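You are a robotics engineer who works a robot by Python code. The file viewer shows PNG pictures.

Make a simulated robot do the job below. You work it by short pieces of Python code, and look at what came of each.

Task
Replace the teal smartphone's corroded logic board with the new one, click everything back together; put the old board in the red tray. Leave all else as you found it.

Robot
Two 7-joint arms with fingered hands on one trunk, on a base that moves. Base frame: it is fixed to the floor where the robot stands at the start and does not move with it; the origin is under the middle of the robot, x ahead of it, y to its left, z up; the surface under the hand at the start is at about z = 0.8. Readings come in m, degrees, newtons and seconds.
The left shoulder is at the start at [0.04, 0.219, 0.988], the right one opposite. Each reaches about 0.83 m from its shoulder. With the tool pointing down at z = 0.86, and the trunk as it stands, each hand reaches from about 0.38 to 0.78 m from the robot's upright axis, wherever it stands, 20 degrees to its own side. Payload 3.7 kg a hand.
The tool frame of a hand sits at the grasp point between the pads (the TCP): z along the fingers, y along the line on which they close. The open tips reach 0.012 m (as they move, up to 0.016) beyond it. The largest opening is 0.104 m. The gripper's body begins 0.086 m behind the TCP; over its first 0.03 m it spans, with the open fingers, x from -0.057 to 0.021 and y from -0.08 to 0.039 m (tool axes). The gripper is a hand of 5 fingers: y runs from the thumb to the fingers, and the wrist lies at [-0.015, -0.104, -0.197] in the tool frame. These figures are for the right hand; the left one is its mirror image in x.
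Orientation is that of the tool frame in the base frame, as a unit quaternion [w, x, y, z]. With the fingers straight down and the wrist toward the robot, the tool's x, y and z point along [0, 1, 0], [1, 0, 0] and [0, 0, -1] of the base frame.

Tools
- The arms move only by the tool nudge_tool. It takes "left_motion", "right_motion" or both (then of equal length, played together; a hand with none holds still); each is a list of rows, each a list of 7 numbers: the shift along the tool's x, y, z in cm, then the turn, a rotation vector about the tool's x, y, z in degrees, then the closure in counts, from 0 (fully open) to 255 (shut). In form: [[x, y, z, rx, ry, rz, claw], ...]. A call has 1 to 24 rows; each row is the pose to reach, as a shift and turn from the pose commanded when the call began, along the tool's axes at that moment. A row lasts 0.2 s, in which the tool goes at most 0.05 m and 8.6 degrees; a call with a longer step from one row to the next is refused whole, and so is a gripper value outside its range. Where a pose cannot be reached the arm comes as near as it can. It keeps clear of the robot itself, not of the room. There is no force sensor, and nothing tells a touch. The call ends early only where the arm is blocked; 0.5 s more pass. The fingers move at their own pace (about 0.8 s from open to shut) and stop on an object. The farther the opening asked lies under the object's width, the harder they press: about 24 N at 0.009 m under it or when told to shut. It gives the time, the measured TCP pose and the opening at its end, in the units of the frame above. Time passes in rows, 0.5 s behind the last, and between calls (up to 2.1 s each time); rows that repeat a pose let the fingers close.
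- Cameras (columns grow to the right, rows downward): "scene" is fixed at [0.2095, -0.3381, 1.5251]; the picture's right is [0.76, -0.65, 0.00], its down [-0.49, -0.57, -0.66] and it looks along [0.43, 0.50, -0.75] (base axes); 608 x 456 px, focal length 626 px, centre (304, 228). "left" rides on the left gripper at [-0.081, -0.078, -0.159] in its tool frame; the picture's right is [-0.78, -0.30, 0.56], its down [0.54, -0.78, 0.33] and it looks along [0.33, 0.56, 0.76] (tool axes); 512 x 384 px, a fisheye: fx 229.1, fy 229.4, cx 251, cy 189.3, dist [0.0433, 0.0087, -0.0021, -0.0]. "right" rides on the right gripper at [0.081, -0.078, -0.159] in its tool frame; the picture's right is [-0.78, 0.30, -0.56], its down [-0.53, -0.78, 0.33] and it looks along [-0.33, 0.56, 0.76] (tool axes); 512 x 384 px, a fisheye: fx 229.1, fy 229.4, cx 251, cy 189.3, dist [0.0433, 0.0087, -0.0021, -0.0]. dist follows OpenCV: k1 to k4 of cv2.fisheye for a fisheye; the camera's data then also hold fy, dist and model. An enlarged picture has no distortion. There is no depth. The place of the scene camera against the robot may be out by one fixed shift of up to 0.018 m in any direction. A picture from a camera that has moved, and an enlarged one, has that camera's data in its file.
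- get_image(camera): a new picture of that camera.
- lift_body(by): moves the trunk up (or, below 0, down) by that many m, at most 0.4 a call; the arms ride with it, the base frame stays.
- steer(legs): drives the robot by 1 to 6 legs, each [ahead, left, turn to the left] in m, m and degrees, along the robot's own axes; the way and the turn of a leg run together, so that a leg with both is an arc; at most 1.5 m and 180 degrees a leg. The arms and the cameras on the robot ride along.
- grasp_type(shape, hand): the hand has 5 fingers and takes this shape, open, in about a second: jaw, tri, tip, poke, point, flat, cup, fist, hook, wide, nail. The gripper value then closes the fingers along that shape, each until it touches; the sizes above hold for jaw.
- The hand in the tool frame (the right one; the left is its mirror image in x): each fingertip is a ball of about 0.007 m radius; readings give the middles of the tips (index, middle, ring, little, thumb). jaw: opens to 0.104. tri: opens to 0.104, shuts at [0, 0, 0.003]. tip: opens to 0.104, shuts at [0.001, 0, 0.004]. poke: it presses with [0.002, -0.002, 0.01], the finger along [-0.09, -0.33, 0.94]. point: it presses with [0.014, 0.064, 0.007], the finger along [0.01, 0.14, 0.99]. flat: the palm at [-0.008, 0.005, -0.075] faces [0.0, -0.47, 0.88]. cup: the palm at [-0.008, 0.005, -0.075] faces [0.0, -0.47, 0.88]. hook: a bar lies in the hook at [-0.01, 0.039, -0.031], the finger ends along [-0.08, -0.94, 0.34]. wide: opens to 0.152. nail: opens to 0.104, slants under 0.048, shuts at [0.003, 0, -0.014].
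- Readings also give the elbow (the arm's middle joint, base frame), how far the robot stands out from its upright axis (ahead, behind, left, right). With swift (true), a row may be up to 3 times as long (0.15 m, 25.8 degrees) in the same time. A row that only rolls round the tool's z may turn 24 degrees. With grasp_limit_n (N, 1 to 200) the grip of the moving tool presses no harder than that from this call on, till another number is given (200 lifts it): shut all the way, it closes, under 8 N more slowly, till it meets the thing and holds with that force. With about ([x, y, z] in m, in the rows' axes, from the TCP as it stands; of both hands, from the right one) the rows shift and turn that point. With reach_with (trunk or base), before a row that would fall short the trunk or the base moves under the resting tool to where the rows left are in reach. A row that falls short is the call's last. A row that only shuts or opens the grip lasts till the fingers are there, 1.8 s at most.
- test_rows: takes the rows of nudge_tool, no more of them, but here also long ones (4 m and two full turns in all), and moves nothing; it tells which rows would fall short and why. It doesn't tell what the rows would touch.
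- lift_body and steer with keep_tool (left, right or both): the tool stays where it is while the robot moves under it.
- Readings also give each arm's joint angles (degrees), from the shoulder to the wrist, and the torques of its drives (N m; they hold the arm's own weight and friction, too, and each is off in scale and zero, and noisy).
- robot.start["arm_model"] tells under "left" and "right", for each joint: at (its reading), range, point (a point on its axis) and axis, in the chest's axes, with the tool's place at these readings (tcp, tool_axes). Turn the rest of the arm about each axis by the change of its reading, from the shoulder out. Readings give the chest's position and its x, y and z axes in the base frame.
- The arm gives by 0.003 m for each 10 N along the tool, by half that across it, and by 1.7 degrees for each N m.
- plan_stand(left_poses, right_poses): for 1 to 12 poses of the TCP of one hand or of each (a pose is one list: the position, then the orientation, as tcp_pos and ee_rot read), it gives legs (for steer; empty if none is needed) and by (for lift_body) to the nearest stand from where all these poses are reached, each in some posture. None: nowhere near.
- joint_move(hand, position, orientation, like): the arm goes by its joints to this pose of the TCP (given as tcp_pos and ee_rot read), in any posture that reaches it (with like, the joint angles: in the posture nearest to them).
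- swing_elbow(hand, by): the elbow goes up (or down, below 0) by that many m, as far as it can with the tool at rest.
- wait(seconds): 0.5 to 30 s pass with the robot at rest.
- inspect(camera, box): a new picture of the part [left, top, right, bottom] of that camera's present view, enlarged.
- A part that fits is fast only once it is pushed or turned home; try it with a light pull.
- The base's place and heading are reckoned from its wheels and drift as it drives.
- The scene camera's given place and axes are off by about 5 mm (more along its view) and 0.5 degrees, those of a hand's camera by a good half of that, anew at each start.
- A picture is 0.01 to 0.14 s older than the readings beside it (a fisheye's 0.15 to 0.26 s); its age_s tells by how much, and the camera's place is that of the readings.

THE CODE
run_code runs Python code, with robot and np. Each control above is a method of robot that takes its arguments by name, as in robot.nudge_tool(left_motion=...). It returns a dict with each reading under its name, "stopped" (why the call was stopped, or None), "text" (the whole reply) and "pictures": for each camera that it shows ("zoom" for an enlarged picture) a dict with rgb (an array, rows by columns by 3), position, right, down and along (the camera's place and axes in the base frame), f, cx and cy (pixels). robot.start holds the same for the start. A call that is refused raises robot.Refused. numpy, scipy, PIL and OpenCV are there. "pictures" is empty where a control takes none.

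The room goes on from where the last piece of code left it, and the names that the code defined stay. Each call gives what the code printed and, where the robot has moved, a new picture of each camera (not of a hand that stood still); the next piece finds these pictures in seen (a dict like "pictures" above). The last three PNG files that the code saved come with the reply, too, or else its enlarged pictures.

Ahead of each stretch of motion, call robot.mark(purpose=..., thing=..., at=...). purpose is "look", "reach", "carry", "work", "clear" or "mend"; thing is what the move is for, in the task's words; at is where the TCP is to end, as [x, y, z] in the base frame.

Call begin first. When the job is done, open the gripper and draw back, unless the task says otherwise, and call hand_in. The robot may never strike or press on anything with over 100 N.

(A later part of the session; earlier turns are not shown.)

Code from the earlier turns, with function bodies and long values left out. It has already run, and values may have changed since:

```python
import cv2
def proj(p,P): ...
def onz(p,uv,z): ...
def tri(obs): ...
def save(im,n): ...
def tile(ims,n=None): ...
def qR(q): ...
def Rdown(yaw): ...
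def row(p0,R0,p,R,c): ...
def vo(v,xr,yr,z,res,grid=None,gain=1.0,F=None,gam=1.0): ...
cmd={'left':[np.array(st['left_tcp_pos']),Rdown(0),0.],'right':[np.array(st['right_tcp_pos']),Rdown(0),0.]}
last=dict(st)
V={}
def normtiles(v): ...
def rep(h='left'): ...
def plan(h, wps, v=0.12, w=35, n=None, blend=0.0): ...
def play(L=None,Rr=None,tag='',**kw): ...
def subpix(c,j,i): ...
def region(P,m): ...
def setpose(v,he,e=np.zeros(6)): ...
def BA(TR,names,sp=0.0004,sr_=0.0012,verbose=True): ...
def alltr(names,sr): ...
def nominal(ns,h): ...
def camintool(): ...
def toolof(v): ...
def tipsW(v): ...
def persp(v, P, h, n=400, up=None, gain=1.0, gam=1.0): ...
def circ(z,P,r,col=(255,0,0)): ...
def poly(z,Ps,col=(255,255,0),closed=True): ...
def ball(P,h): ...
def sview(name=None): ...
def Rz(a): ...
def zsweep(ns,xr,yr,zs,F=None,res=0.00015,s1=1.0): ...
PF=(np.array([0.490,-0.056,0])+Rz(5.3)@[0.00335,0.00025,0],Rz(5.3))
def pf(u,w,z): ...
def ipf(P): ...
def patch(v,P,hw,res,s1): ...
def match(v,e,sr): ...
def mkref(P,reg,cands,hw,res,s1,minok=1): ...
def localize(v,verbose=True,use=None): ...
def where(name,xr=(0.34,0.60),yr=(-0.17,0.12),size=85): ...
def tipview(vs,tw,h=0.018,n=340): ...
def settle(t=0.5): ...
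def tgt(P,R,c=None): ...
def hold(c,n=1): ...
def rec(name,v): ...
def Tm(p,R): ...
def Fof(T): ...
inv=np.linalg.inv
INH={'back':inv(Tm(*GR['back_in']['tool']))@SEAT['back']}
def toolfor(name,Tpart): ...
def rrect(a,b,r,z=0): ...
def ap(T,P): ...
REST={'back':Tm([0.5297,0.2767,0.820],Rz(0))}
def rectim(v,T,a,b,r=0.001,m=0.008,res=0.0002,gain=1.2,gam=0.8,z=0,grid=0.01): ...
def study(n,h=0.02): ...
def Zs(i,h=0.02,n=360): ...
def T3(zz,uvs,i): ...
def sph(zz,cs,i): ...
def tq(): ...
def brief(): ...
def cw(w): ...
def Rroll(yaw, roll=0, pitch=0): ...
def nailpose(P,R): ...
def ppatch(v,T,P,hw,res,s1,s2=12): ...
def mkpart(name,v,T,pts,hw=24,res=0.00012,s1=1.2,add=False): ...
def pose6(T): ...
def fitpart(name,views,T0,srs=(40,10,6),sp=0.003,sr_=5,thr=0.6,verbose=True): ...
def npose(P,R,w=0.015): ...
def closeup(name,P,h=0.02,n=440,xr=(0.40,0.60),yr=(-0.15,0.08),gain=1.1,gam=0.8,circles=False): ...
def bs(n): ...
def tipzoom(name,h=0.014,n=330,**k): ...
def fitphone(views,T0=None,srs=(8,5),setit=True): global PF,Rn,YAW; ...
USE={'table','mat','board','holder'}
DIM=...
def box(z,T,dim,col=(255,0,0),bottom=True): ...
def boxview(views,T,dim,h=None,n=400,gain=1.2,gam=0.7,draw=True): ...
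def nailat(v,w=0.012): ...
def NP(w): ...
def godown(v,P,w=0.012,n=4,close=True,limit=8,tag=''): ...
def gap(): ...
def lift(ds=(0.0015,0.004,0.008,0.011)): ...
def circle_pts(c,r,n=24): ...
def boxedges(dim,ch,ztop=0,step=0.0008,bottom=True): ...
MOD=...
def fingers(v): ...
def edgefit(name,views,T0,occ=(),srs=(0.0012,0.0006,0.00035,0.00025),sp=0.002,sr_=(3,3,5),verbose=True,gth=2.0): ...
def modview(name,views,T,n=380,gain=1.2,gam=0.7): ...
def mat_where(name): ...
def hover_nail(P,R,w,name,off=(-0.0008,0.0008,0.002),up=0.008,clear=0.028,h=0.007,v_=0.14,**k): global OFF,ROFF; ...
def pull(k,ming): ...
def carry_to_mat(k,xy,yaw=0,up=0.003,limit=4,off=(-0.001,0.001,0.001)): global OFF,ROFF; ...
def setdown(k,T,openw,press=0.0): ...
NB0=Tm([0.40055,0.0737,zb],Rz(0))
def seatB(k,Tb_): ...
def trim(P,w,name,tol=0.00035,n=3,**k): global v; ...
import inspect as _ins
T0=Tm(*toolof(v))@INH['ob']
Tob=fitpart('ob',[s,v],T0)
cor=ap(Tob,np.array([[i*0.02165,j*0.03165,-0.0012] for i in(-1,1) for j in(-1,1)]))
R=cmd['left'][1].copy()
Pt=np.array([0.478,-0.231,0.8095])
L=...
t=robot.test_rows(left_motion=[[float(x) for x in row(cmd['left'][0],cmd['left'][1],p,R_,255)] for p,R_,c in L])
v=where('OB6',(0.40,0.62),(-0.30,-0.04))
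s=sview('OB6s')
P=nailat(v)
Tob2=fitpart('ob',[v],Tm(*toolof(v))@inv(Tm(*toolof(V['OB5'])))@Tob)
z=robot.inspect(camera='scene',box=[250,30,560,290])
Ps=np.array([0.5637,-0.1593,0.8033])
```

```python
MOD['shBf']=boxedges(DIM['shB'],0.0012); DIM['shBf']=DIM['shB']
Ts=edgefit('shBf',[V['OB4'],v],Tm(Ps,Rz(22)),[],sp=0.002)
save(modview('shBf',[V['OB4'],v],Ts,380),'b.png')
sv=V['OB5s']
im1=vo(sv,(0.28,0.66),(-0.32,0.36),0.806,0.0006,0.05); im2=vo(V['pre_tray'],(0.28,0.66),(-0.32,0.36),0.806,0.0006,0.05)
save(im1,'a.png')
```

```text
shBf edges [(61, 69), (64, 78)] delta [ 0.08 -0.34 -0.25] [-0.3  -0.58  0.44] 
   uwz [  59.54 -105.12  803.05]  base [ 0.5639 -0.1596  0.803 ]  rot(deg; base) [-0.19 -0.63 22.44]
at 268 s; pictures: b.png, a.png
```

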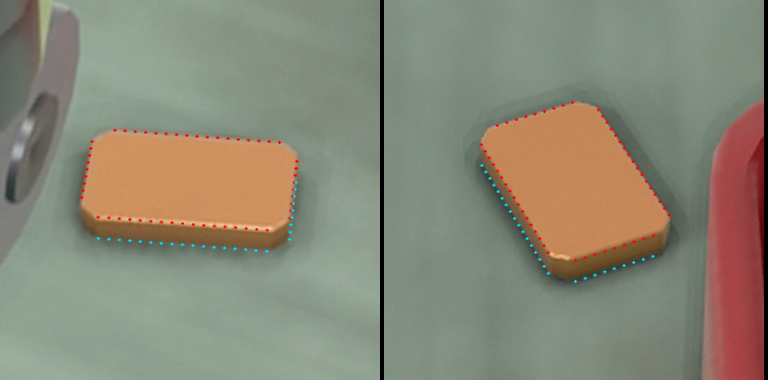

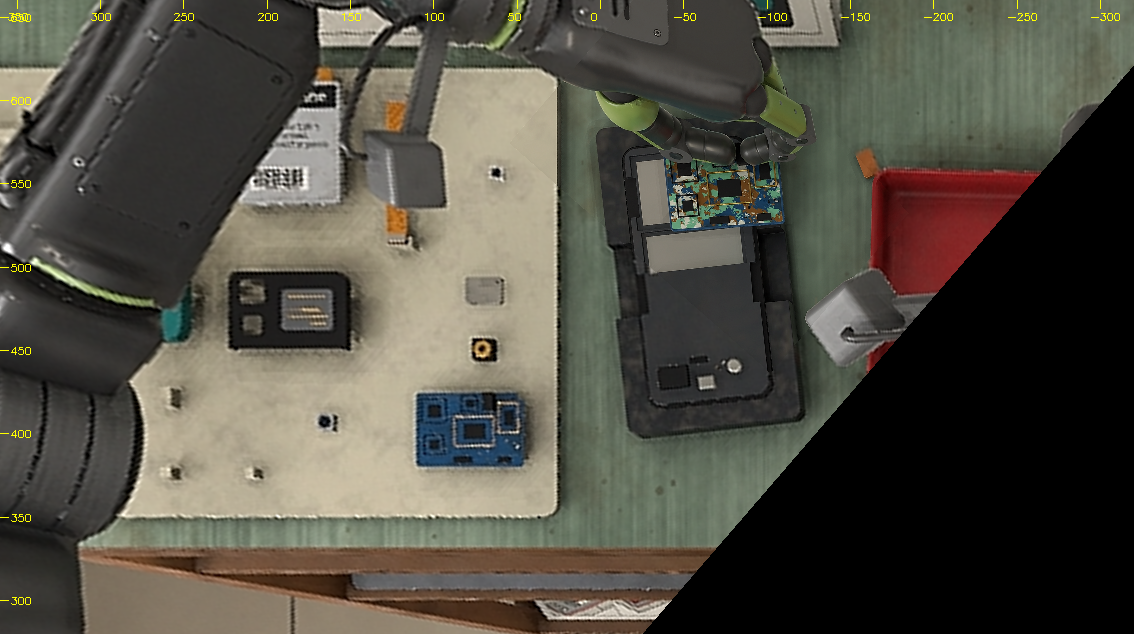

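```python
def reach(poses):
    rows=[[float(x) for x in row(cmd['left'][0],cmd['left'][1],p,R_,200)] for p,R_ in poses]
    try: t=robot.test_rows(left_motion=rows)['text']
    except Exception as e: t='EXC '+str(e)
    return t
Pp=Ts[:3,3].copy(); 
up=(npose([0.48,-0.22,0.86],cmd['left'][1]),cmd['left'][1])
for pit in(-25,-32):
    Rp=Rroll(-67.6,-0.5,pit); print(pit,reach([up,(npose(Pp+[0,0,0.03],Rp),Rp),(npose(Pp,Rp),Rp)])[:400])
Rp=Rroll(-67.6,-0.5,-25)
for xy in((0.37,-0.07),(0.385,0.135),(0.41,0.135),(0.385,0.0)):
  for yaw in(-90,-105,-120):
    res=[]
    for pit in(60,68,76):
        Rq=Rroll(yaw,0,pit); Rm=Rroll((yaw-68)/2,0,20)
        t=reach([up,(npose(Pp+[0,0,0.03],Rp),Rp),(npose([0.46,(xy[1]-0.16)/2,0.86],Rm),Rm),(npose([*xy,0.84],Rq),Rq),(npose([*xy,0.813],Rq),Rq)])
        res.append('ok' if t.startswith('every row') else t[:110].replace('\n',' '))
    print(xy,yaw,res)
```

```text
-25 left hand would fall short: row 2, 3 (row 2: the arm is stretched; short by 0.017 m and 5.0 degrees; no clear posture reaches the last pose from here; it does with the base 0.1 m ahead and 0.0 to the left; it does with the tool turned by [-5.0, -13.0, 5.0] degrees about the base axes; with reach_with the robot looks for a place from which the rows are in reach)
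left fingertips at the last pose, as
-32 left hand would fall short: row 2, 3 (row 2: the arm is stretched; short by 0.033 m and 12.0 degrees; no clear posture reaches the last pose from here; it does with the base 0.1 m ahead and 0.0 to the left; it does with the tool turned by [-8.0, -26.0, 11.0] degrees about the base axes; with reach_with the robot looks for a place from which the rows are in reach)
left fingertips at the last pose, 
(0.37, -0.07) -90 ['left hand would fall short: row 2 (row 2: the arm is stretched; short by 0.017 m and 5.0 degrees; another post', 'left hand would fall short: row 2 (row 2: the arm is stretched; short by 0.017 m and 5.0 degrees; another post', 'left hand would fall short: row 2 (row 2: the arm is stretched; short by 0.017 m and 5.0 degrees; another post']
(0.37, -0.07) -105 ['left hand would fall short: row 2 (row 2: the arm is stretched; short by 0.017 m and 5.0 degrees; another post', 'left hand would fall short: row 2 (row 2: the arm is stretched; short by 0.017 m and 5.0 degrees; another post', 'left hand would fall short: row 2 (row 2: the arm is stretched; short by 0.017 m and 5.0 degrees; another post']
(0.37, -0.07) -120 ['left hand would fall short: row 2 (row 2: the arm is stretched; short by 0.017 m and 5.0 degrees; another post', 'left hand would fall short: row 2 (row 2: the arm is stretched; short by 0.017 m and 5.0 degrees; another post', 'left hand would fall short: row 2 (row 2: the arm is stretched; short by 0.017 m and 5.0 degrees; another post']
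(0.385, 0.135) -90 ['left hand would fall short: row 2, 4, 5 (row 2: the arm is stretched; short by 0.017 m and 5.0 degrees; the la', 'left hand would fall short: row 2, 4, 5 (row 2: the arm is stretched; short by 0.017 m and 5.0 degrees; the la', 'left hand would fall short: row 2, 4, 5 (row 2: the arm is stretched; short by 0.017 m and 5.0 degrees; the la']
(0.385, 0.135) -105 ['left hand would fall short: row 2 (row 2: the arm is stretched; short by 0.017 m and 5.0 degrees; another post', 'left hand would fall short: row 2, 4 (row 2: the arm is stretched; short by 0.017 m and 5.0 degrees; another p', 'left hand would fall short: row 2, 4 (row 2: the arm is stretched; short by 0.017 m and 5.0 degrees; another p']
(0.385, 0.135) -120 ['left hand would fall short: row 2 (row 2: the arm is stretched; short by 0.017 m and 5.0 degrees; another post', 'left hand would fall short: row 2 (row 2: the arm is stretched; short by 0.017 m and 5.0 degrees; another post', 'left hand would fall short: row 2 (row 2: the arm is stretched; short by 0.017 m and 5.0 degrees; another post']
(0.41, 0.135) -90 ['left hand would fall short: row 2, 4, 5 (row 2: the arm is stretched; short by 0.017 m and 5.0 degrees; the la', 'left hand would fall short: row 2, 4, 5 (row 2: the arm is stretched; short by 0.017 m and 5.0 degrees; the la', 'left hand would fall short: row 2, 4, 5 (row 2: the arm is stretched; short by 0.017 m and 5.0 degrees; the la']
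(0.41, 0.135) -105 ['left hand would fall short: row 2 (row 2: the arm is stretched; short by 0.017 m and 5.0 degrees; another post', 'left hand would fall short: row 2 (row 2: the arm is stretched; short by 0.017 m and 5.0 degrees; another post', 'left hand would fall short: row 2 (row 2: the arm is stretched; short by 0.017 m and 5.0 degrees; another post']
(0.41, 0.135) -120 ['left hand would fall short: row 2 (row 2: the arm is stretched; short by 0.017 m and 5.0 degrees; another post', 'left hand would fall short: row 2 (row 2: the arm is stretched; short by 0.017 m and 5.0 degrees; another post', 'left hand would fall short: row 2 (row 2: the arm is stretched; short by 0.017 m and 5.0 degrees; another post']
(0.385, 0.0) -90 ['left hand would fall short: row 2, 4 (row 2: the arm is stretched; short by 0.017 m and 5.0 degrees; another p', 'left hand would fall short: row 2, 4, 5 (row 2: the arm is stretched; short by 0.017 m and 5.0 degrees; the la', 'left hand would fall short: row 2, 4, 5 (row 2: the arm is stretched; short by 0.017 m and 5.0 degrees; the la']
(0.385, 0.0) -105 ['left hand would fall short: row 2 (row 2: the arm is stretched; short by 0.017 m and 5.0 degrees; another post', 'left hand would fall short: row 2 (row 2: the arm is stretched; short by 0.017 m and 5.0 degrees; another post', 'left hand would fall short: row 2, 4 (row 2: the arm is stretched; short by 0.017 m and 5.0 degrees; another p']
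(0.385, 0.0) -120 ['left hand would fall short: row 2 (row 2: the arm is stretched; short by 0.017 m and 5.0 degrees; another post', 'left hand would fall short: row 2 (row 2: the arm is stretched; short by 0.017 m and 5.0 degrees; another post', 'left hand would fall short: row 2 (row 2: the arm is stretched; short by 0.017 m and 5.0 degrees; another post']
at 268 s; pictures: scene
```

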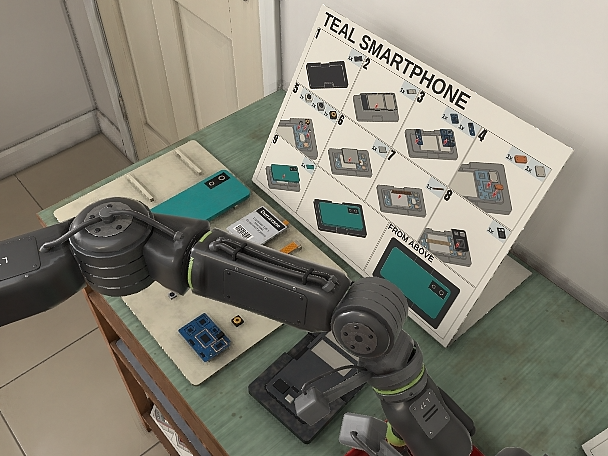

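```python
out=[];ZZ=[]
for nm,ref in(('OB5','OB5'),('OB5s','OB5'),('Q3s','Q3'),('CC4s','CC4')):
    p,R=toolof(V[ref]); q=V[nm]; C=p+R@np.array([0,-0.025,-0.055])
    z=persp(q,C,0.075,500,gain=1.2,gam=0.8); ZZ.append((z,p,R))
    im=z['rgb'].copy()
    for zz in(-0.02,-0.04,-0.06,-0.08,-0.1):
        pts=np.array([[0,y,zz] for y in(-0.06,-0.04,-0.02,0,0.02,0.04)])@R.T+p
        for u in proj(z,pts): cv2.circle(im,(int(u[0]),int(u[1])),2,(255,0,0),-1)
    print(nm,'view dir in tool',np.round(R.T@z['along'],2)); out.append(im)
save(tile(out,2),'a.png')
```

```text
OB5 view dir in tool [0.56 0.38 0.74]
OB5s view dir in tool [ 0.45 -0.34  0.82]
Q3s view dir in tool [-0.59 -0.62  0.52]
CC4s view dir in tool [0.34 0.42 0.84]
at 268 s; pictures: a.png
```

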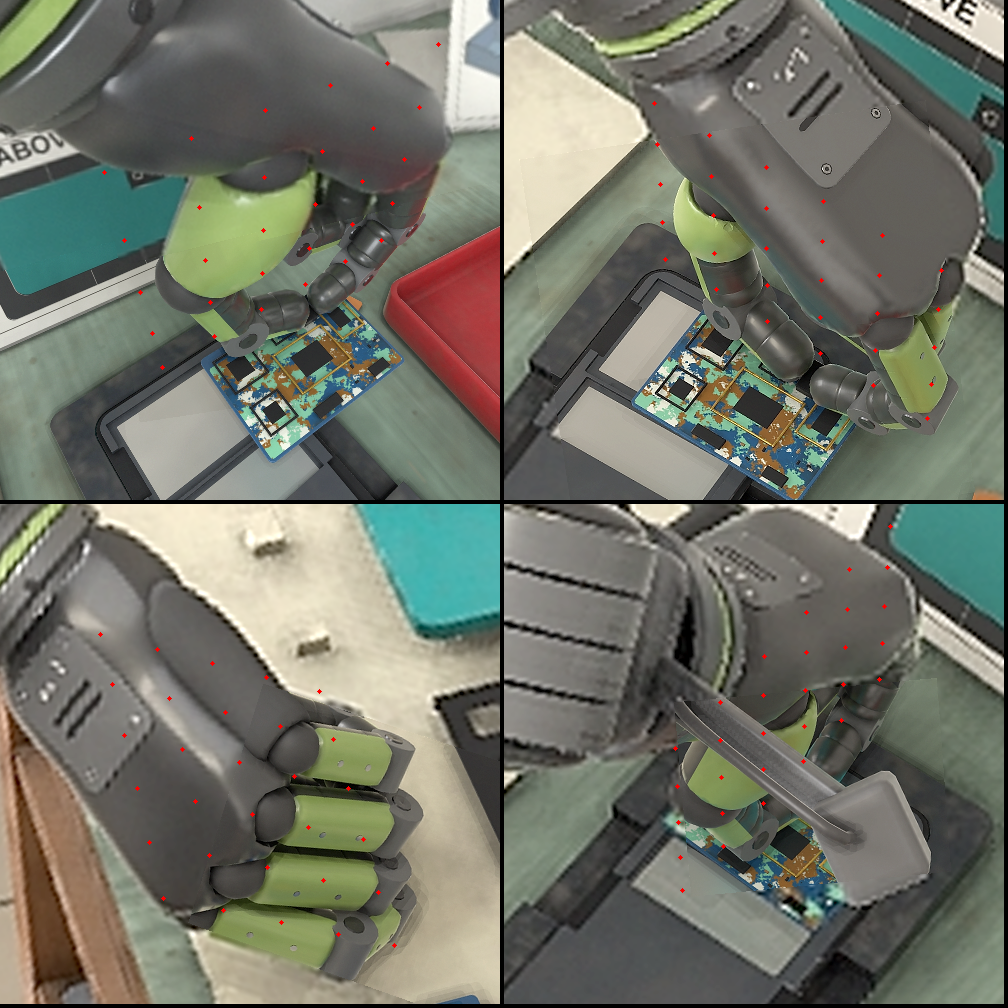

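```python
(z1,p,R),(z2,_,_)=ZZ[0],ZZ[1]
for nm,a,b in(('thIP',(249,340),(218,320)),('idxDIP',(371,281),(364,421)),('idxPIP',(413,226),(406,420)),('meta',(240,222),(212,215))):
    X,e=tri([(z1,a),(z2,b)]); print(nm,np.round(R.T@(X-p)*1000,1),np.round(np.array(e)*1000,1),'mm/px',np.linalg.norm(X-z1['position'])/z1['f']*1000)
for pit in(-10,-13,-16):
    Rp=Rroll(-67.6,-0.5,pit); print(pit,reach([up,(npose(Pp+[0,0,0.02],Rp),Rp),(npose(Pp,Rp),Rp)])[:120].replace('\n',' '))
Rp=Rroll(-67.6,-0.5,-10)
for xy in((0.37,-0.07),(0.37,-0.035),(0.37,0.0)):
  for yaw in(-90,-100,-112):
    res=[]
    for pit in(80,88,96):
        Rq=Rroll(yaw,0,pit); Rm=Rroll((yaw-68)/2,0,35)
        t=reach([up,(npose(Pp+[0,0,0.03],Rp),Rp),(npose([0.46,(xy[1]-0.16)/2,0.86],Rm),Rm),(npose([xy[0]+0.01,xy[1],0.835],Rq),Rq),(npose([*xy,0.813],Rq),Rq)])
        res.append('ok' if t.startswith('every row') else t[28:130].replace('\n',' '))
    print(xy,yaw,res)
save(ZZ[0][0]['rgb'],'a.png')
```

```text
thIP [ -8.5 -31.3 -21.2] [0.1 0.1] mm/px 0.34404983965214286
idxDIP [-10.1  24.6 -15.9] [0.8 0.8] mm/px 0.40226787088899707
idxPIP [-11.3  40.6 -36.2] [0.6 0.6] mm/px 0.390866837383424
meta [ -7.7 -32.6 -76.3] [0.5 0.5] mm/px 0.2520045058223942
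-10 every row is in reach left fingertips at the last pose, as now bent (base frame): [[0.566, -0.165, 0.81], [0.581, -0.147
-13 every row is in reach left fingertips at the last pose, as now bent (base frame): [[0.566, -0.164, 0.81], [0.583, -0.146
-16 every row is in reach left fingertips at the last pose, as now bent (base frame): [[0.567, -0.164, 0.81], [0.585, -0.145
(0.37, -0.07) -90 ['ok', 'ok', 'ok']
(0.37, -0.07) -100 ['ok', 'ok', 'ok']
(0.37, -0.07) -112 ['ok', 'ok', 'ok']
(0.37, -0.035) -90 ['ok', 'ok', 'ok']
(0.37, -0.035) -100 ['ok', 'ok', 'ok']
(0.37, -0.035) -112 ['ok', 'ok', 'ok']
(0.37, 0.0) -90 ['row 4, 5 (row 4: joint 4 at its end (1 is at the shoulder); short by 0.021 m and 8.0 degrees; the last', 'row 4 (row 4: joint 4 at its end (1 is at the shoulder); short by 0.016 m and 7.0 degrees; another pos', 'ok']
(0.37, 0.0) -100 ['row 4, 5 (row 4: joint 4 at its end (1 is at the shoulder); short by 0.02 m and 8.0 degrees; the last ', 'row 4 (row 4: joint 4 at its end (1 is at the shoulder); short by 0.017 m and 8.0 degrees; another pos', 'ok']
(0.37, 0.0) -112 ['ok', 'ok', 'ok']
at 268 s; pictures: scene, a.png
```

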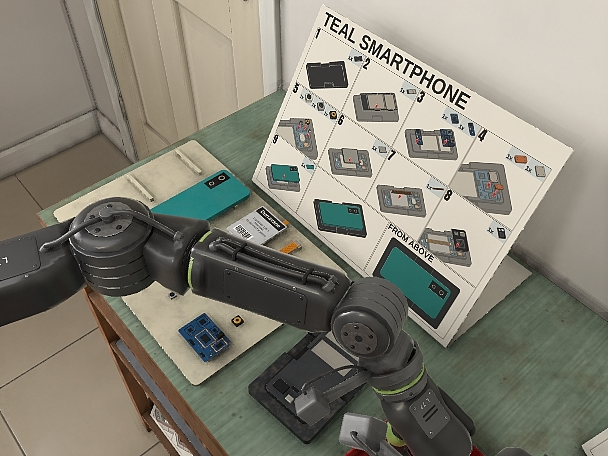

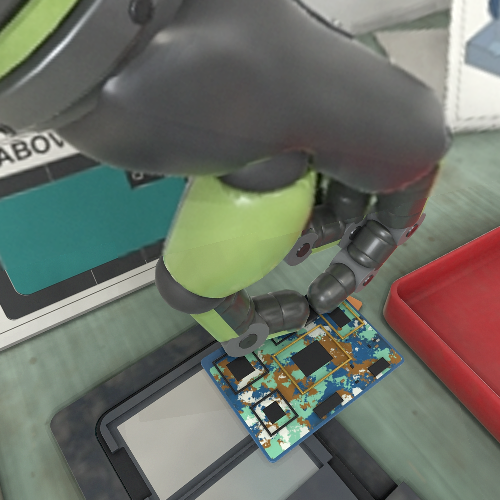

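```python
Rp=Rroll(-67.6,-0.5,-16)
for xy in((0.376,0.143),(0.376,0.002)):
  for yaw in(-100,-110,-120):
    res=[]
    for pit in(84,90,96):
        Rq=Rroll(yaw,0,pit); Rm=Rroll(-90,0,25); Rm2=Rroll(yaw,0,65)
        t=reach([up,(npose(Pp+[0,0,0.03],Rp),Rp),(npose([0.49,(xy[1]-0.16)/2,0.86],Rm),Rm),(npose([0.42,xy[1],0.845],Rm2),Rm2),(npose([xy[0]+0.008,xy[1],0.828],Rq),Rq),(npose([*xy,0.818],Rq),Rq)])
        res.append('ok' if t.startswith('every row') else t[28:110].replace('\n',' '))
    print(xy,yaw,res)
for xy,yaw in(((0.368,0.146),-20),((0.368,0.002),-10)):
    R_=Rdown(yaw); print(reach([up,(npose([0.45,0,0.86],Rdown(-50)),Rdown(-50)),(npose([*xy,0.83],R_),R_),(npose([*xy,0.806],R_),R_)])[:160])
save(vo(V['OB5s'],(0.32,0.46),(-0.04,0.28),0.806,0.0003,0.02),'a.png')
```

```text
(0.376, 0.143) -100 ['row 5, 6 (row 5: joint 4 at its end (1 is at the shoulder); short by 0.025 m and 1', 'row 5 (row 5: joint 4 at its end (1 is at the shoulder); short by 0.025 m and 16.0', 'ok']
(0.376, 0.143) -110 ["row 5 (row 5: the arm can't take that pose from this posture; short by 0.017 m and", 'ok', 'ok']
(0.376, 0.143) -120 ['row 5 (row 5: joint 7 at its end (1 is at the shoulder); short by 0.011 m and 5.0 ', 'ok', 'row 5 (row 5: joint 7 at its end (1 is at the shoulder); short by 0.016 m and 13.0']
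(0.376, 0.002) -100 ['ok', 'ok', 'ok']
(0.376, 0.002) -110 ['ok', 'ok', 'ok']
(0.376, 0.002) -120 ['ok', 'ok', 'ok']
every row is in reach
left fingertips at the last pose, as now bent (base frame): [[0.373, 0.144, 0.813], [0.369, 0.16, 0.857], [0.372, 0.176, 0.864], [0.375, 0
every row is in reach
left fingertips at the last pose, as now bent (base frame): [[0.374, 0.002, 0.813], [0.366, 0.016, 0.857], [0.367, 0.032, 0.864], [0.368,
at 268 s; pictures: scene, a.png
```

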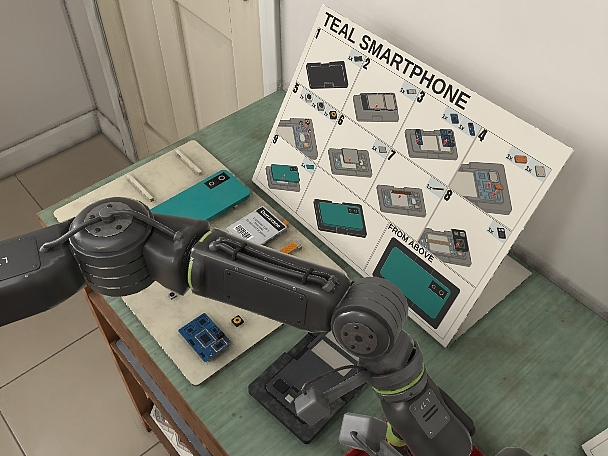

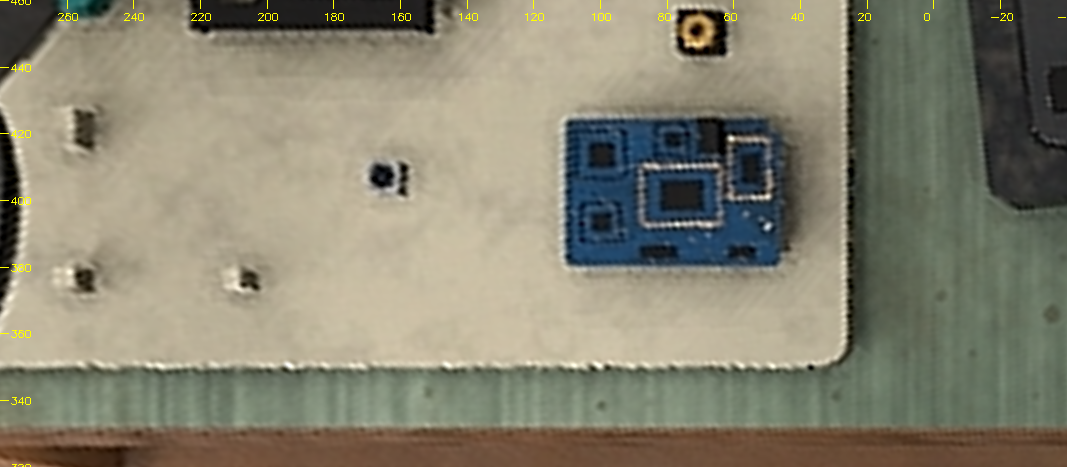

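```python
robot.mark(purpose='clear',thing='old logic board in the red tray',at=[0.485,-0.225,0.845])
play(hold(cw(0.0105)),None,'release ob')
USE.discard('ob')
yawS=np.degrees(np.arctan2(Ts[1,0],Ts[0,0])); Rp=Rroll(yawS-90,-0.5,-16)
Pp=ap(Ts,np.array([0.003,0,0])); Pp[2]=0.8012
robot.mark(purpose='reach',thing='copper shield lying face down by the tray',at=list(npose(Pp,Rp)))
OFF=np.array([-0.001,0.001,0.0015]); ROFF=np.array([0.05,-0.05,0]); c0=cmd['left'][0].copy(); Rm=Rroll(-76,-0.5,-8)
L=plan('left',[(c0+[0,0,0.034],None,None),tgt(npose([0.535,-0.18,0.848],Rm),Rm),tgt(npose(Pp+[0,0,0.032],Rp),Rp),tgt(npose(Pp+[0,0,0.007],Rp),Rp)],v=0.12,w=35,blend=0.15)
t=robot.test_rows(left_motion=[[float(x) for x in row(cmd['left'][0],cmd['left'][1],p,R_,c)] for p,R_,c in L])['text']; print(len(L),t[:200])
if t.startswith('every'):
    play(L,None,'to shB'); settle(); brief()
    v=where('FB1',(0.42,0.63),(-0.26,-0.02)); print('nail err',np.round((nailat(v)-Pp)*1000,2))
    s=sview('FB1s'); s.cover(ball(Pp,0.03),60); normtiles(s); v.cover(ball(Pp,0.02),50); normtiles(v)
    save(tile([persp(q,Pp+[0,0,0.005],0.025,450,gain=1.2,gam=0.8)['rgb'] for q in (s,v)]),'a.png')
```

```text
left t 269.1 tcp [ 0.4792 -0.2319  0.8   ] err mm [-3.4  0.  -0.3] rot err [ 0.03 -0.05  0.14] w 0.0113 stopped None
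10 every row is in reach
left fingertips at the last pose, as now bent (base frame): [[0.574, -0.169, 0.813], [0.588, -0.146, 0.845], [0.602, -0.135, 0.848], [0.614, -0.13, 0.851], [0.564, -0.145, 0.815]
left t 271.7 tcp [ 0.5689 -0.1571  0.7983] err mm [-0.1  1.9 -0.5] rot err [ 0.1  -0.12 -0.03] w 0.0116 stopped None
  z 0.7985 cmd 0.7988 idx [-0.0031  0.0128 -0.0138] th [-0.0038 -0.0128 -0.0155] tq [17.78  0.43  4.93  1.63  0.7   0.59  0.06]
loc left {'holder': (27, [0.01, -0.01]), 'table': (34, [-0.02, -0.02])} med 0.147
FB1 tool [ 0.5677 -0.1567  0.7994] phone frame mm [  63.65 -102.7   799.44] true-cmd mm [-1.29  2.21  0.64] deg [ 0.25 -0.15 -0.2 ] true-read [-1.08  0.66  0.94]
nail err [-0.42  1.14  6.17]
at 272 s; pictures: scene, left, a.png
```

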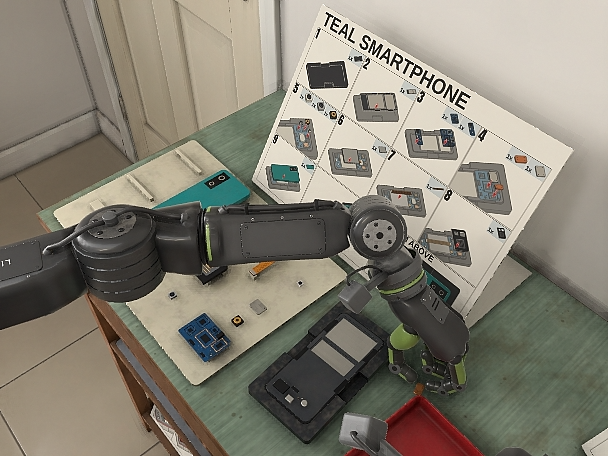

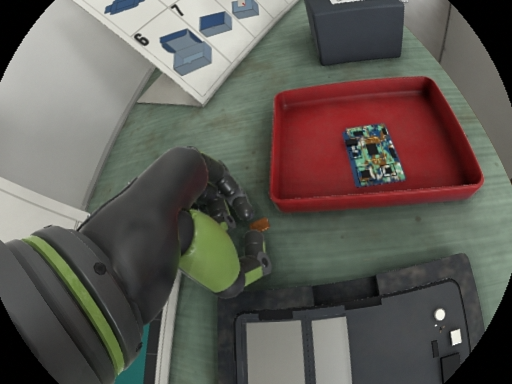

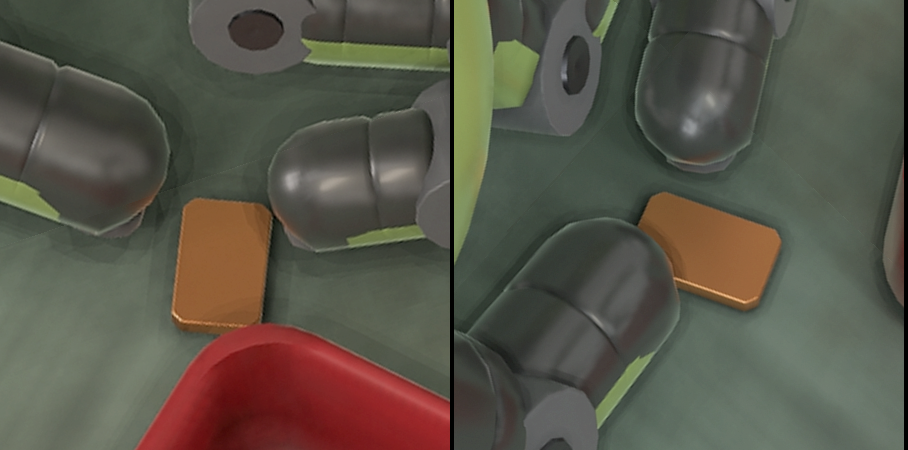

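```python
Pp[2]=0.8010
godown(v,Pp,w=0.012,n=3,close=False,limit=3,tag='down shB'); settle(); brief()
v=where('FB2',(0.42,0.63),(-0.26,-0.02)); print('nail err',np.round((nailat(v)-Pp)*1000,2))
s=sview('FB2s'); s.cover(ball(Pp,0.03),60); normtiles(s); v.cover(ball(Pp,0.02),50); normtiles(v)
save(tile([persp(q,Pp+[0,0,0.002],0.018,450,gain=1.2,gam=0.8)['rgb'] for q in (s,v)]),'a.png')
```

```text
left t 273.0 tcp [ 0.5687 -0.1597  0.7934] err mm [-0.7  0.4  1. ] rot err [ 0.1  -0.12 -0.03] w 0.0116 stopped None
  z 0.7934 cmd 0.7924 idx [-0.0031  0.0128 -0.0138] th [-0.0038 -0.0128 -0.0155] tq [17.64 -0.18  5.16  1.56  0.73  0.47  0.  ]
loc left {'holder': (25, [-0.0, -0.02]), 'table': (32, [0.01, -0.01])} med 0.135
FB2 tool [ 0.5674 -0.1588  0.7943] phone frame mm [  63.13 -104.67  794.31] true-cmd mm [-2.02  1.34  1.88] deg [ 0.26 -0.15 -0.21] true-read [-1.08  1.15  0.91]
nail err [-0.73 -0.87  1.24]
at 274 s; pictures: scene, left, a.png
```

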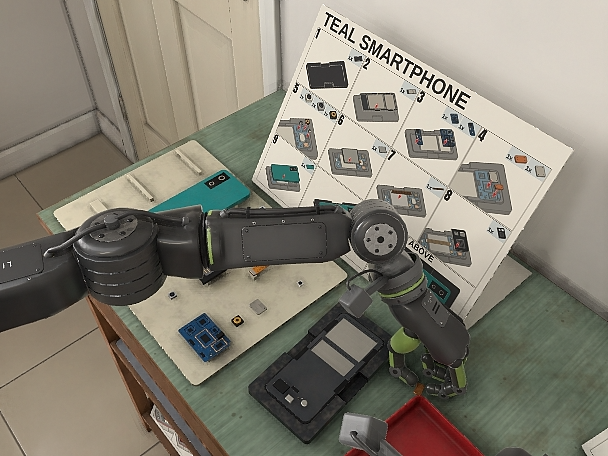

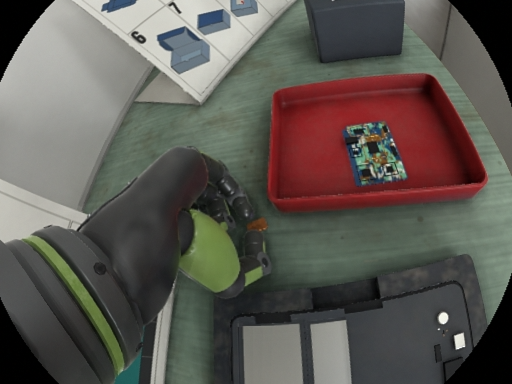

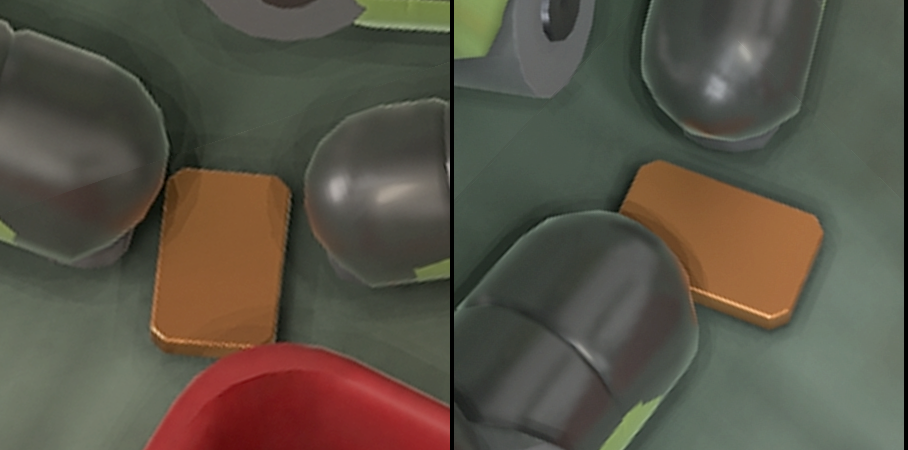

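```python
c0=cmd['left'][0].copy(); e=(c0+[0.0003,0.0004,-0.0011],cmd['left'][1],cmd['left'][2])
play([e,e,(e[0],e[1],255)],None,'pinch shB',grasp_limit_n=3); brief(); print('gap',gap())
if 0.0185<gap()<0.0225:
    robot.mark(purpose='mend',thing='copper shield: turn it face up',at=[0.382,0.002,0.82])
    lift((0.002,0.006,0.013,0.018))
settle(); print('gap',gap())
v=where('FB3',(0.42,0.63),(-0.26,-0.02)); P=nailat(v); print('nail',P)
s=sview('FB3s'); s.cover(ball(P,0.03),60); normtiles(s); v.cover(ball(P,0.02),50); normtiles(v)
T0=Ts.copy(); T0[:3,3]+=[0,0,P[2]-0.8018]
Tf=edgefit('shBf',[s,v],T0,fingers(v),sr_=(8,8,6)); save(modview('shBf',[s,v],Tf,420),'a.png')
INH['shBf']=inv(Tm(*toolof(v)))@Tf; print(INH['shBf'])
```

```text
left t 275.0 tcp [ 0.5687 -0.1596  0.793 ] err mm [-1.   0.1  1.7] rot err [ 0.1  -0.12 -0.03] w 0.0054 stopped None
  z 0.793 cmd 0.7913 idx [-0.0035  0.0087 -0.0139] th [-0.0029 -0.0122 -0.0164] tq [17.14  0.63  3.88  1.82  0.5   0.34 -0.05]
gap 0.020900000000000002
left t 276.2 tcp [ 0.5703 -0.1594  0.8105] err mm [0.6 0.3 1.2] rot err [ 0.1  -0.12 -0.03] w 0.0046 stopped None
gap 0.019799999999999998
loc left {'holder': (31, [-0.01, -0.04]), 'table': (38, [-0.0, -0.02])} med 0.165
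FB3 tool [ 0.569  -0.1575  0.8115] phone frame mm [  64.83 -103.59  811.51] true-cmd mm [-0.74  2.19  2.18] deg [ 0.28 -0.19 -0.2 ] true-read [-1.21  2.    1.21]
nail [ 0.5675 -0.1581  0.8194]
shBf edges [(13, 16), (18, 21)] delta [-0.97  1.33  1.33] [ 4.65 -4.78  2.14] 
   uwz [  58.22 -104.12  822.  ]  base [ 0.5625 -0.1587  0.822 ]  rot(deg; base) [ 5.33 -4.44 24.59]
[[ 0.9316 -0.0625 -0.3582 -0.0091]
 [-0.0349 -0.9959  0.0829 -0.0013]
 [-0.3619 -0.0648 -0.93   -0.0083]
 [ 0.      0.      0.      1.    ]]
at 277 s; pictures: scene, left, a.png
```

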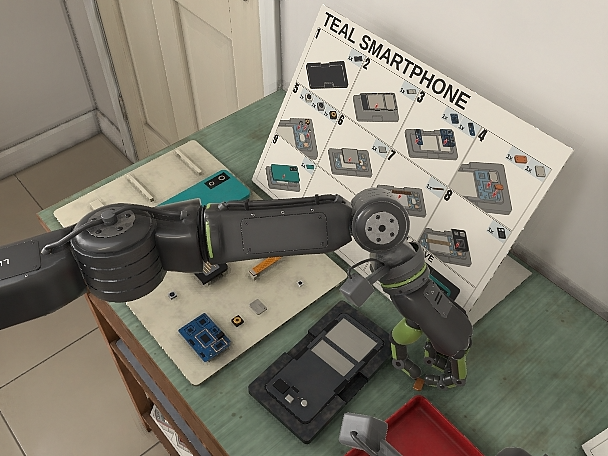

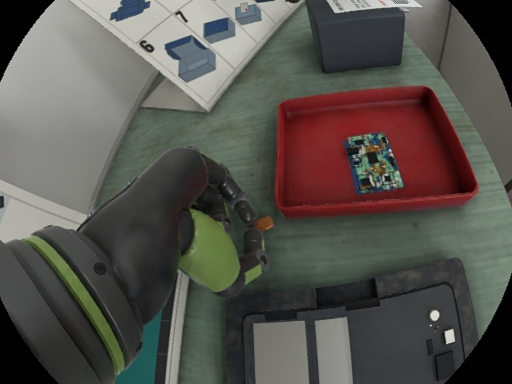

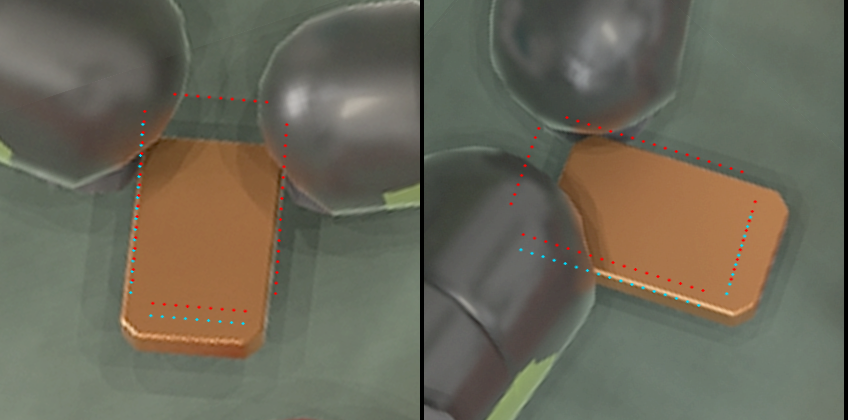

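```python
T0=Ts.copy(); T0[:3,3]=[0.5625-0.0018,-0.1587-0.0007,0.8205]
Tf=edgefit('shBf',[s,v],T0,fingers(v),srs=(0.0015,0.001,0.0006,0.00035,0.00025),sr_=(8,8,6)); save(modview('shBf',[s,v],Tf,420),'a.png')
INH['shBf']=inv(Tm(*toolof(v)))@Tf; print(INH['shBf']); print('nail in part frame',ap(inv(Tf),P)*1000); brief()
```

```text
shBf edges [(50, 55), (45, 51)] delta [-0.38  0.27  0.25] [-1.5   0.35 -0.37] 
   uwz [  55.94 -104.45  820.75]  base [ 0.5602 -0.1593  0.8207]  rot(deg; base) [-1.74 -0.58 22.05]
[[ 0.9612  0.0125 -0.2757 -0.011 ]
 [ 0.0056 -0.9996 -0.0259 -0.0016]
 [-0.276   0.0233 -0.9609 -0.0065]
 [ 0.      0.      0.      1.    ]]
nail in part frame [ 7.1926 -1.5409 -1.3888]
  z 0.8103 cmd 0.8093 idx [-0.0035  0.0087 -0.0139] th [-0.0027 -0.0111 -0.0147] tq [17.66 -0.48  5.16  1.66  0.67  0.54 -0.04]
at 277 s; pictures: a.png
```

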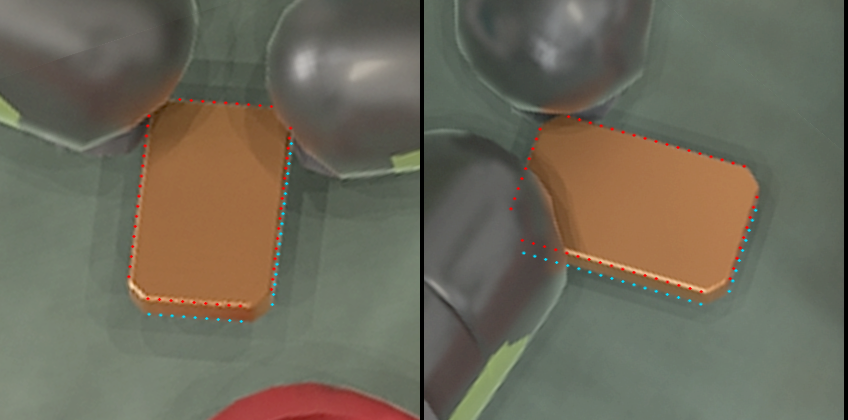

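```python
Rq=Rroll(-100,0,92); OFF=np.array([-0.001,0.001,0.001]); ROFF=np.zeros(3)
cs=np.array([[i*0.00795,j*0.00495,k] for i in(-1,1) for j in(-1,1) for k in(0,-0.0022)])
rel=ap(Tm(npose([0,0,0],Rq),Rq)@INH['shBf'],cs); print(rel*1000)
Pq=np.array([0.372,0.002,0.801+0.002-rel[:,2].min()]); print(Pq)
R1=Rroll(-72,-0.5,-6); R2=Rroll(-88,0,35); R3=Rroll(-98,0,74)
robot.mark(purpose='mend',thing='copper shield: turn it face up',at=list(npose(Pq,Rq)))
L=plan('left',[tgt(npose([0.558,-0.148,0.84],R1),R1),tgt(npose([0.47,-0.07,0.848],R2),R2),tgt(npose([0.395,-0.006,0.846],R3),R3),tgt(npose(Pq+[0.002,0,0.012],Rq),Rq),tgt(npose(Pq,Rq),Rq)],v=0.10,w=40,blend=0.12)
t=robot.test_rows(left_motion=[[float(x) for x in row(cmd['left'][0],cmd['left'][1],p,R_,c)] for p,R_,c in L])['text']; print(len(L),t[:200])
pc,Rc=camintool()
for p,R_,c in L[::2]: print(np.round(p+R_@NP(0.012),3),'cam',np.round(p+R_@pc,3),'meta',np.round(p+R_@np.array([-0.024,-0.033,-0.076]),3))
save(v.base['rgb'],'a.png')
```

```text
[[  2.6698  -3.8087 -15.0047]
 [  4.7196  -4.2279 -14.3246]
 [  4.6112   5.8982 -14.8727]
 [  6.661    5.479  -14.1927]
 [ -2.1895  -3.0423   0.1152]
 [ -0.1397  -3.4615   0.7952]
 [ -0.2481   6.6646   0.2471]
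 [  1.8018   6.2454   0.9271]]
[0.372 0.002 0.818]
19 left hand would fall short: row 15, 16, 17 (row 15: joint 4 at its end (1 is at the shoulder); short by 0.008 m and 3.0 degrees; another posture of the arm reaches the last pose; with reach_with the r
[ 0.565 -0.157  0.824] cam [ 0.499 -0.096  0.989] meta [ 0.549 -0.127  0.896]
[ 0.554 -0.145  0.839] cam [ 0.467 -0.087  0.994] meta [ 0.528 -0.117  0.908]
[ 0.53  -0.124  0.842] cam [ 0.419 -0.064  0.981] meta [ 0.494 -0.096  0.907]
[ 0.502 -0.099  0.844] cam [ 0.368 -0.035  0.958] meta [ 0.455 -0.07   0.901]
[ 0.472 -0.072  0.847] cam [0.321 0.    0.93 ] meta [ 0.415 -0.042  0.892]
[ 0.443 -0.047  0.846] cam [0.28  0.037 0.887] meta [ 0.378 -0.012  0.875]
[ 0.415 -0.023  0.845] cam [0.253 0.071 0.843] meta [0.347 0.017 0.857]
[ 0.392 -0.006  0.842] cam [0.24  0.096 0.801] meta [0.326 0.037 0.837]
[ 0.379 -0.001  0.831] cam [0.24  0.102 0.759] meta [0.316 0.044 0.813]
[0.373 0.001 0.817] cam [0.24  0.104 0.736] meta [0.312 0.045 0.794]
at 277 s; pictures: scene, a.png
```

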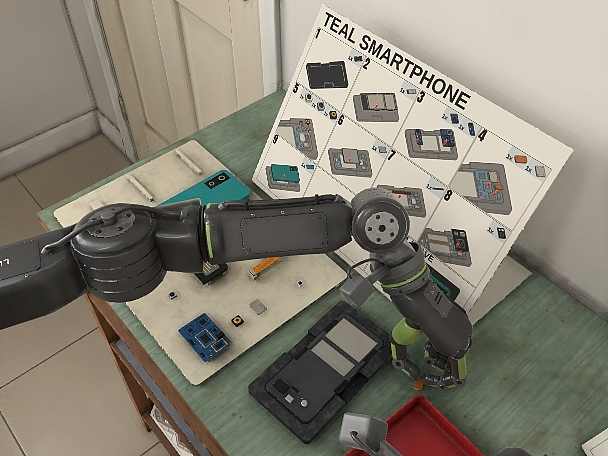

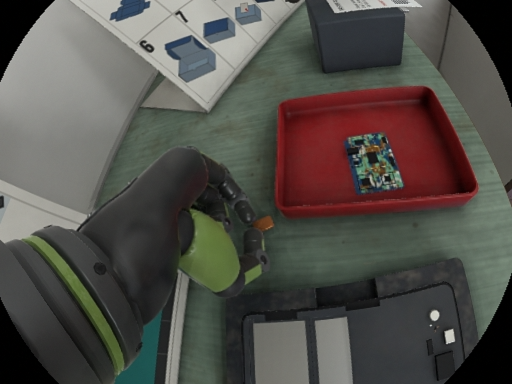

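```python
def rowsof(L): return [[float(x) for x in row(cmd['left'][0],cmd['left'][1],p,R_,int(round(c)))] for p,R_,c in L]
def okpath(L,pr=True):
    t=robot.test_rows(left_motion=rowsof(L[:24]))['text']
    if pr: print(len(L),t[:130].replace('\n',' '))
    return t.startswith('every')
found=None
for y3,p3,yw3,ywq in((-0.02,76,-103,-100),(-0.03,80,-106,-100),(-0.03,80,-108,-104),(-0.03,80,-110,-108)):
    Rq=Rroll(ywq,0,93); R3=Rroll(yw3,0,p3); R2=Rroll(-90,0,38)
    rel=ap(Tm(npose([0,0,0],Rq),Rq)@INH['shBf'],cs); Pq=np.array([0.372,0.001,0.801+0.002-rel[:,2].min()])
    L=plan('left',[tgt(npose([0.558,-0.148,0.84],R1),R1),tgt(npose([0.475,-0.08,0.848],R2),R2),tgt(npose([0.398,y3,0.844],R3),R3),tgt(npose(Pq+[0.003,-0.003,0.012],Rq),Rq),tgt(npose(Pq,Rq),Rq)],v=0.10,w=40,blend=0.12)
    if okpath(L): found=L; break
if found:
    print(ywq,Pq); play(L,None,'turn shB over',grasp_limit_n=3); settle(); print('gap',gap())
    s=sview('FB4s'); s.cover(ball(Pq,0.04),60); normtiles(s)
    p=np.array(last['left_tcp_pos']); R=qR(last['left_ee_rot']); print('nail read',p+R@NP(0.012))
    save(persp(s,Pq,0.04,560,gain=1.2,gam=0.8)['rgb'],'a.png')
```

```text
19 every row is in reach left fingertips at the last pose, as now bent (base frame): [[0.364, -0.006, 0.817], [0.327, 0.012, 0.827], 
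-100 [0.372  0.001  0.8179]
left t 281.5 tcp [0.3794 0.0008 0.8239] err mm [-0.5  2.   3. ] rot err [0.19 0.14 0.19] w 0.0002 stopped None
gap 0.0104
nail read [0.3725 0.0021 0.8199]
at 282 s; pictures: scene, left, a.png
```

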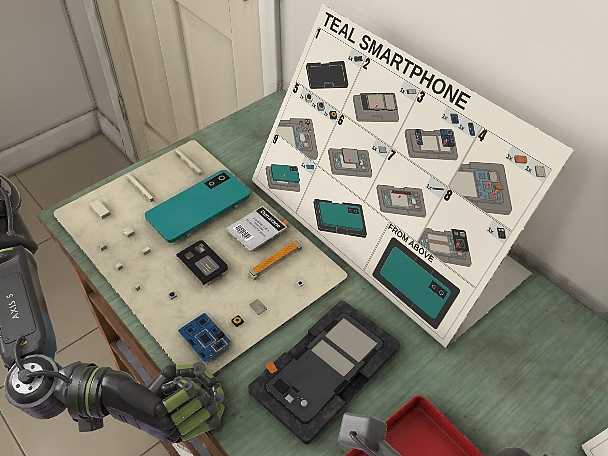

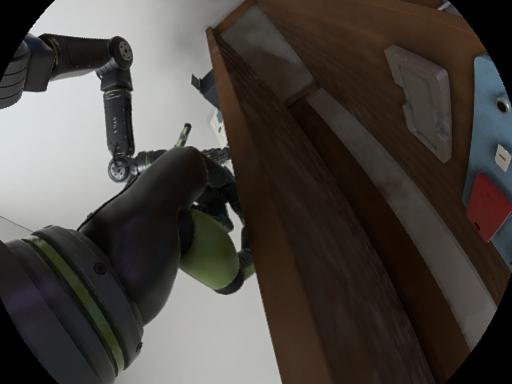

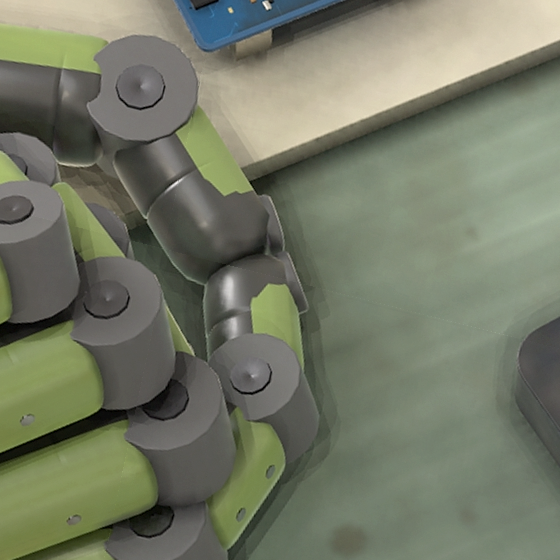

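```python
Pz=onz(s.base,(272,367),0.815); print(Pz,ipf(Pz))
s.cover(ball(Pz,0.02),40); normtiles(s)
z=robot.inspect(camera='scene',box=[248,349,296,385])['pictures']['zoom']
save(tile([persp(s,Pz,0.018,500,gain=1.2,gam=0.8)['rgb'],z['rgb']]),'a.png')
```

```text
[ 0.4334 -0.018   0.815 ] [-0.0553  0.0494  0.815 ]
at 282 s; pictures: a.png
```

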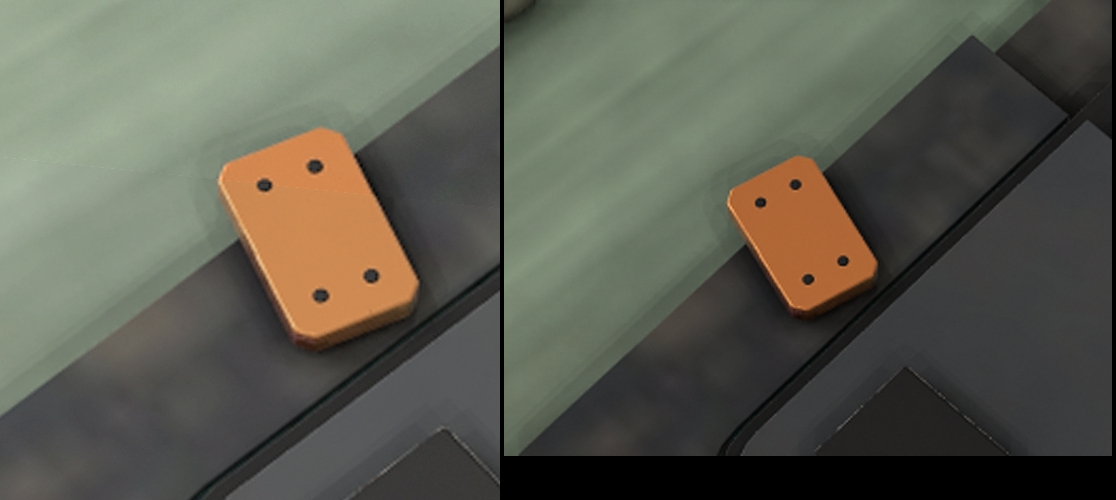

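```python
s=sview('S10'); s.area((0.36,0.61),(-0.13,0.13),0.812,60); normtiles(s)
fitphone([s],setit=False)
Tsb=edgefit('shB',[s],Tm([0.4334,-0.018,0.8153],Rz(78)),[],srs=(0.002,0.0012,0.0006,0.00035,0.00025),sp=0.002,sr_=(1,1,12))
z_=onz(dict(position=s.p,right=[1,0,0],down=[0,1,0],along=[0,0,1],f=1,cx=0,cy=0),(0,0),1) if 0 else None
d=Tsb[:3,3]-s.p; Tsb[:3,3]=s.p+d*(0.8153-s.p[2])/d[2]; print(pose6(Tsb)); REST['shB']=Tsb
a=modview('shB',[s],Tsb,380)
b=rectim(V['L4'],NB0,0.0433,0.0633,res=0.00012,m=0.012); c=rectim(s,NB0,0.0433,0.0633,res=0.00012,m=0.012)
save(tile([b,c]),'a.png'); save(a,'b.png')
save(vo(s,(0.020,0.085),(-0.045,0.045),0.8145,0.0001,0.01,1.3,(np.array([PF[0][0],PF[0][1],0]),PF[1]),0.7),'c.png'); print(PF)
```

```text
phone moved mm [0.04 0.02] deg 0.01 per view [(22, [0.01, 0.01])] med 0.22
shB edges [(31, 41)] delta [-0.53 -1.22 -0.35] [-0.02  0.3   1.73] 
   uwz [-54.28  48.57 814.95]  base [ 0.4345 -0.0188  0.815 ]  rot(deg; base) [-0.22  0.24 79.73]
uwz [-54.41  48.42 815.3 ]  base [ 0.4344 -0.0189  0.8153]  rot(deg; base) [-0.22  0.24 79.73]
(array([ 0.4936, -0.0613,  0.    ]), array([[ 0.9944, -0.1056,  0.    ],
       [ 0.1056,  0.9944,  0.    ],
       [ 0.    ,  0.    ,  1.    ]]))
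at 282 s; pictures: a.png, b.png, c.png
```

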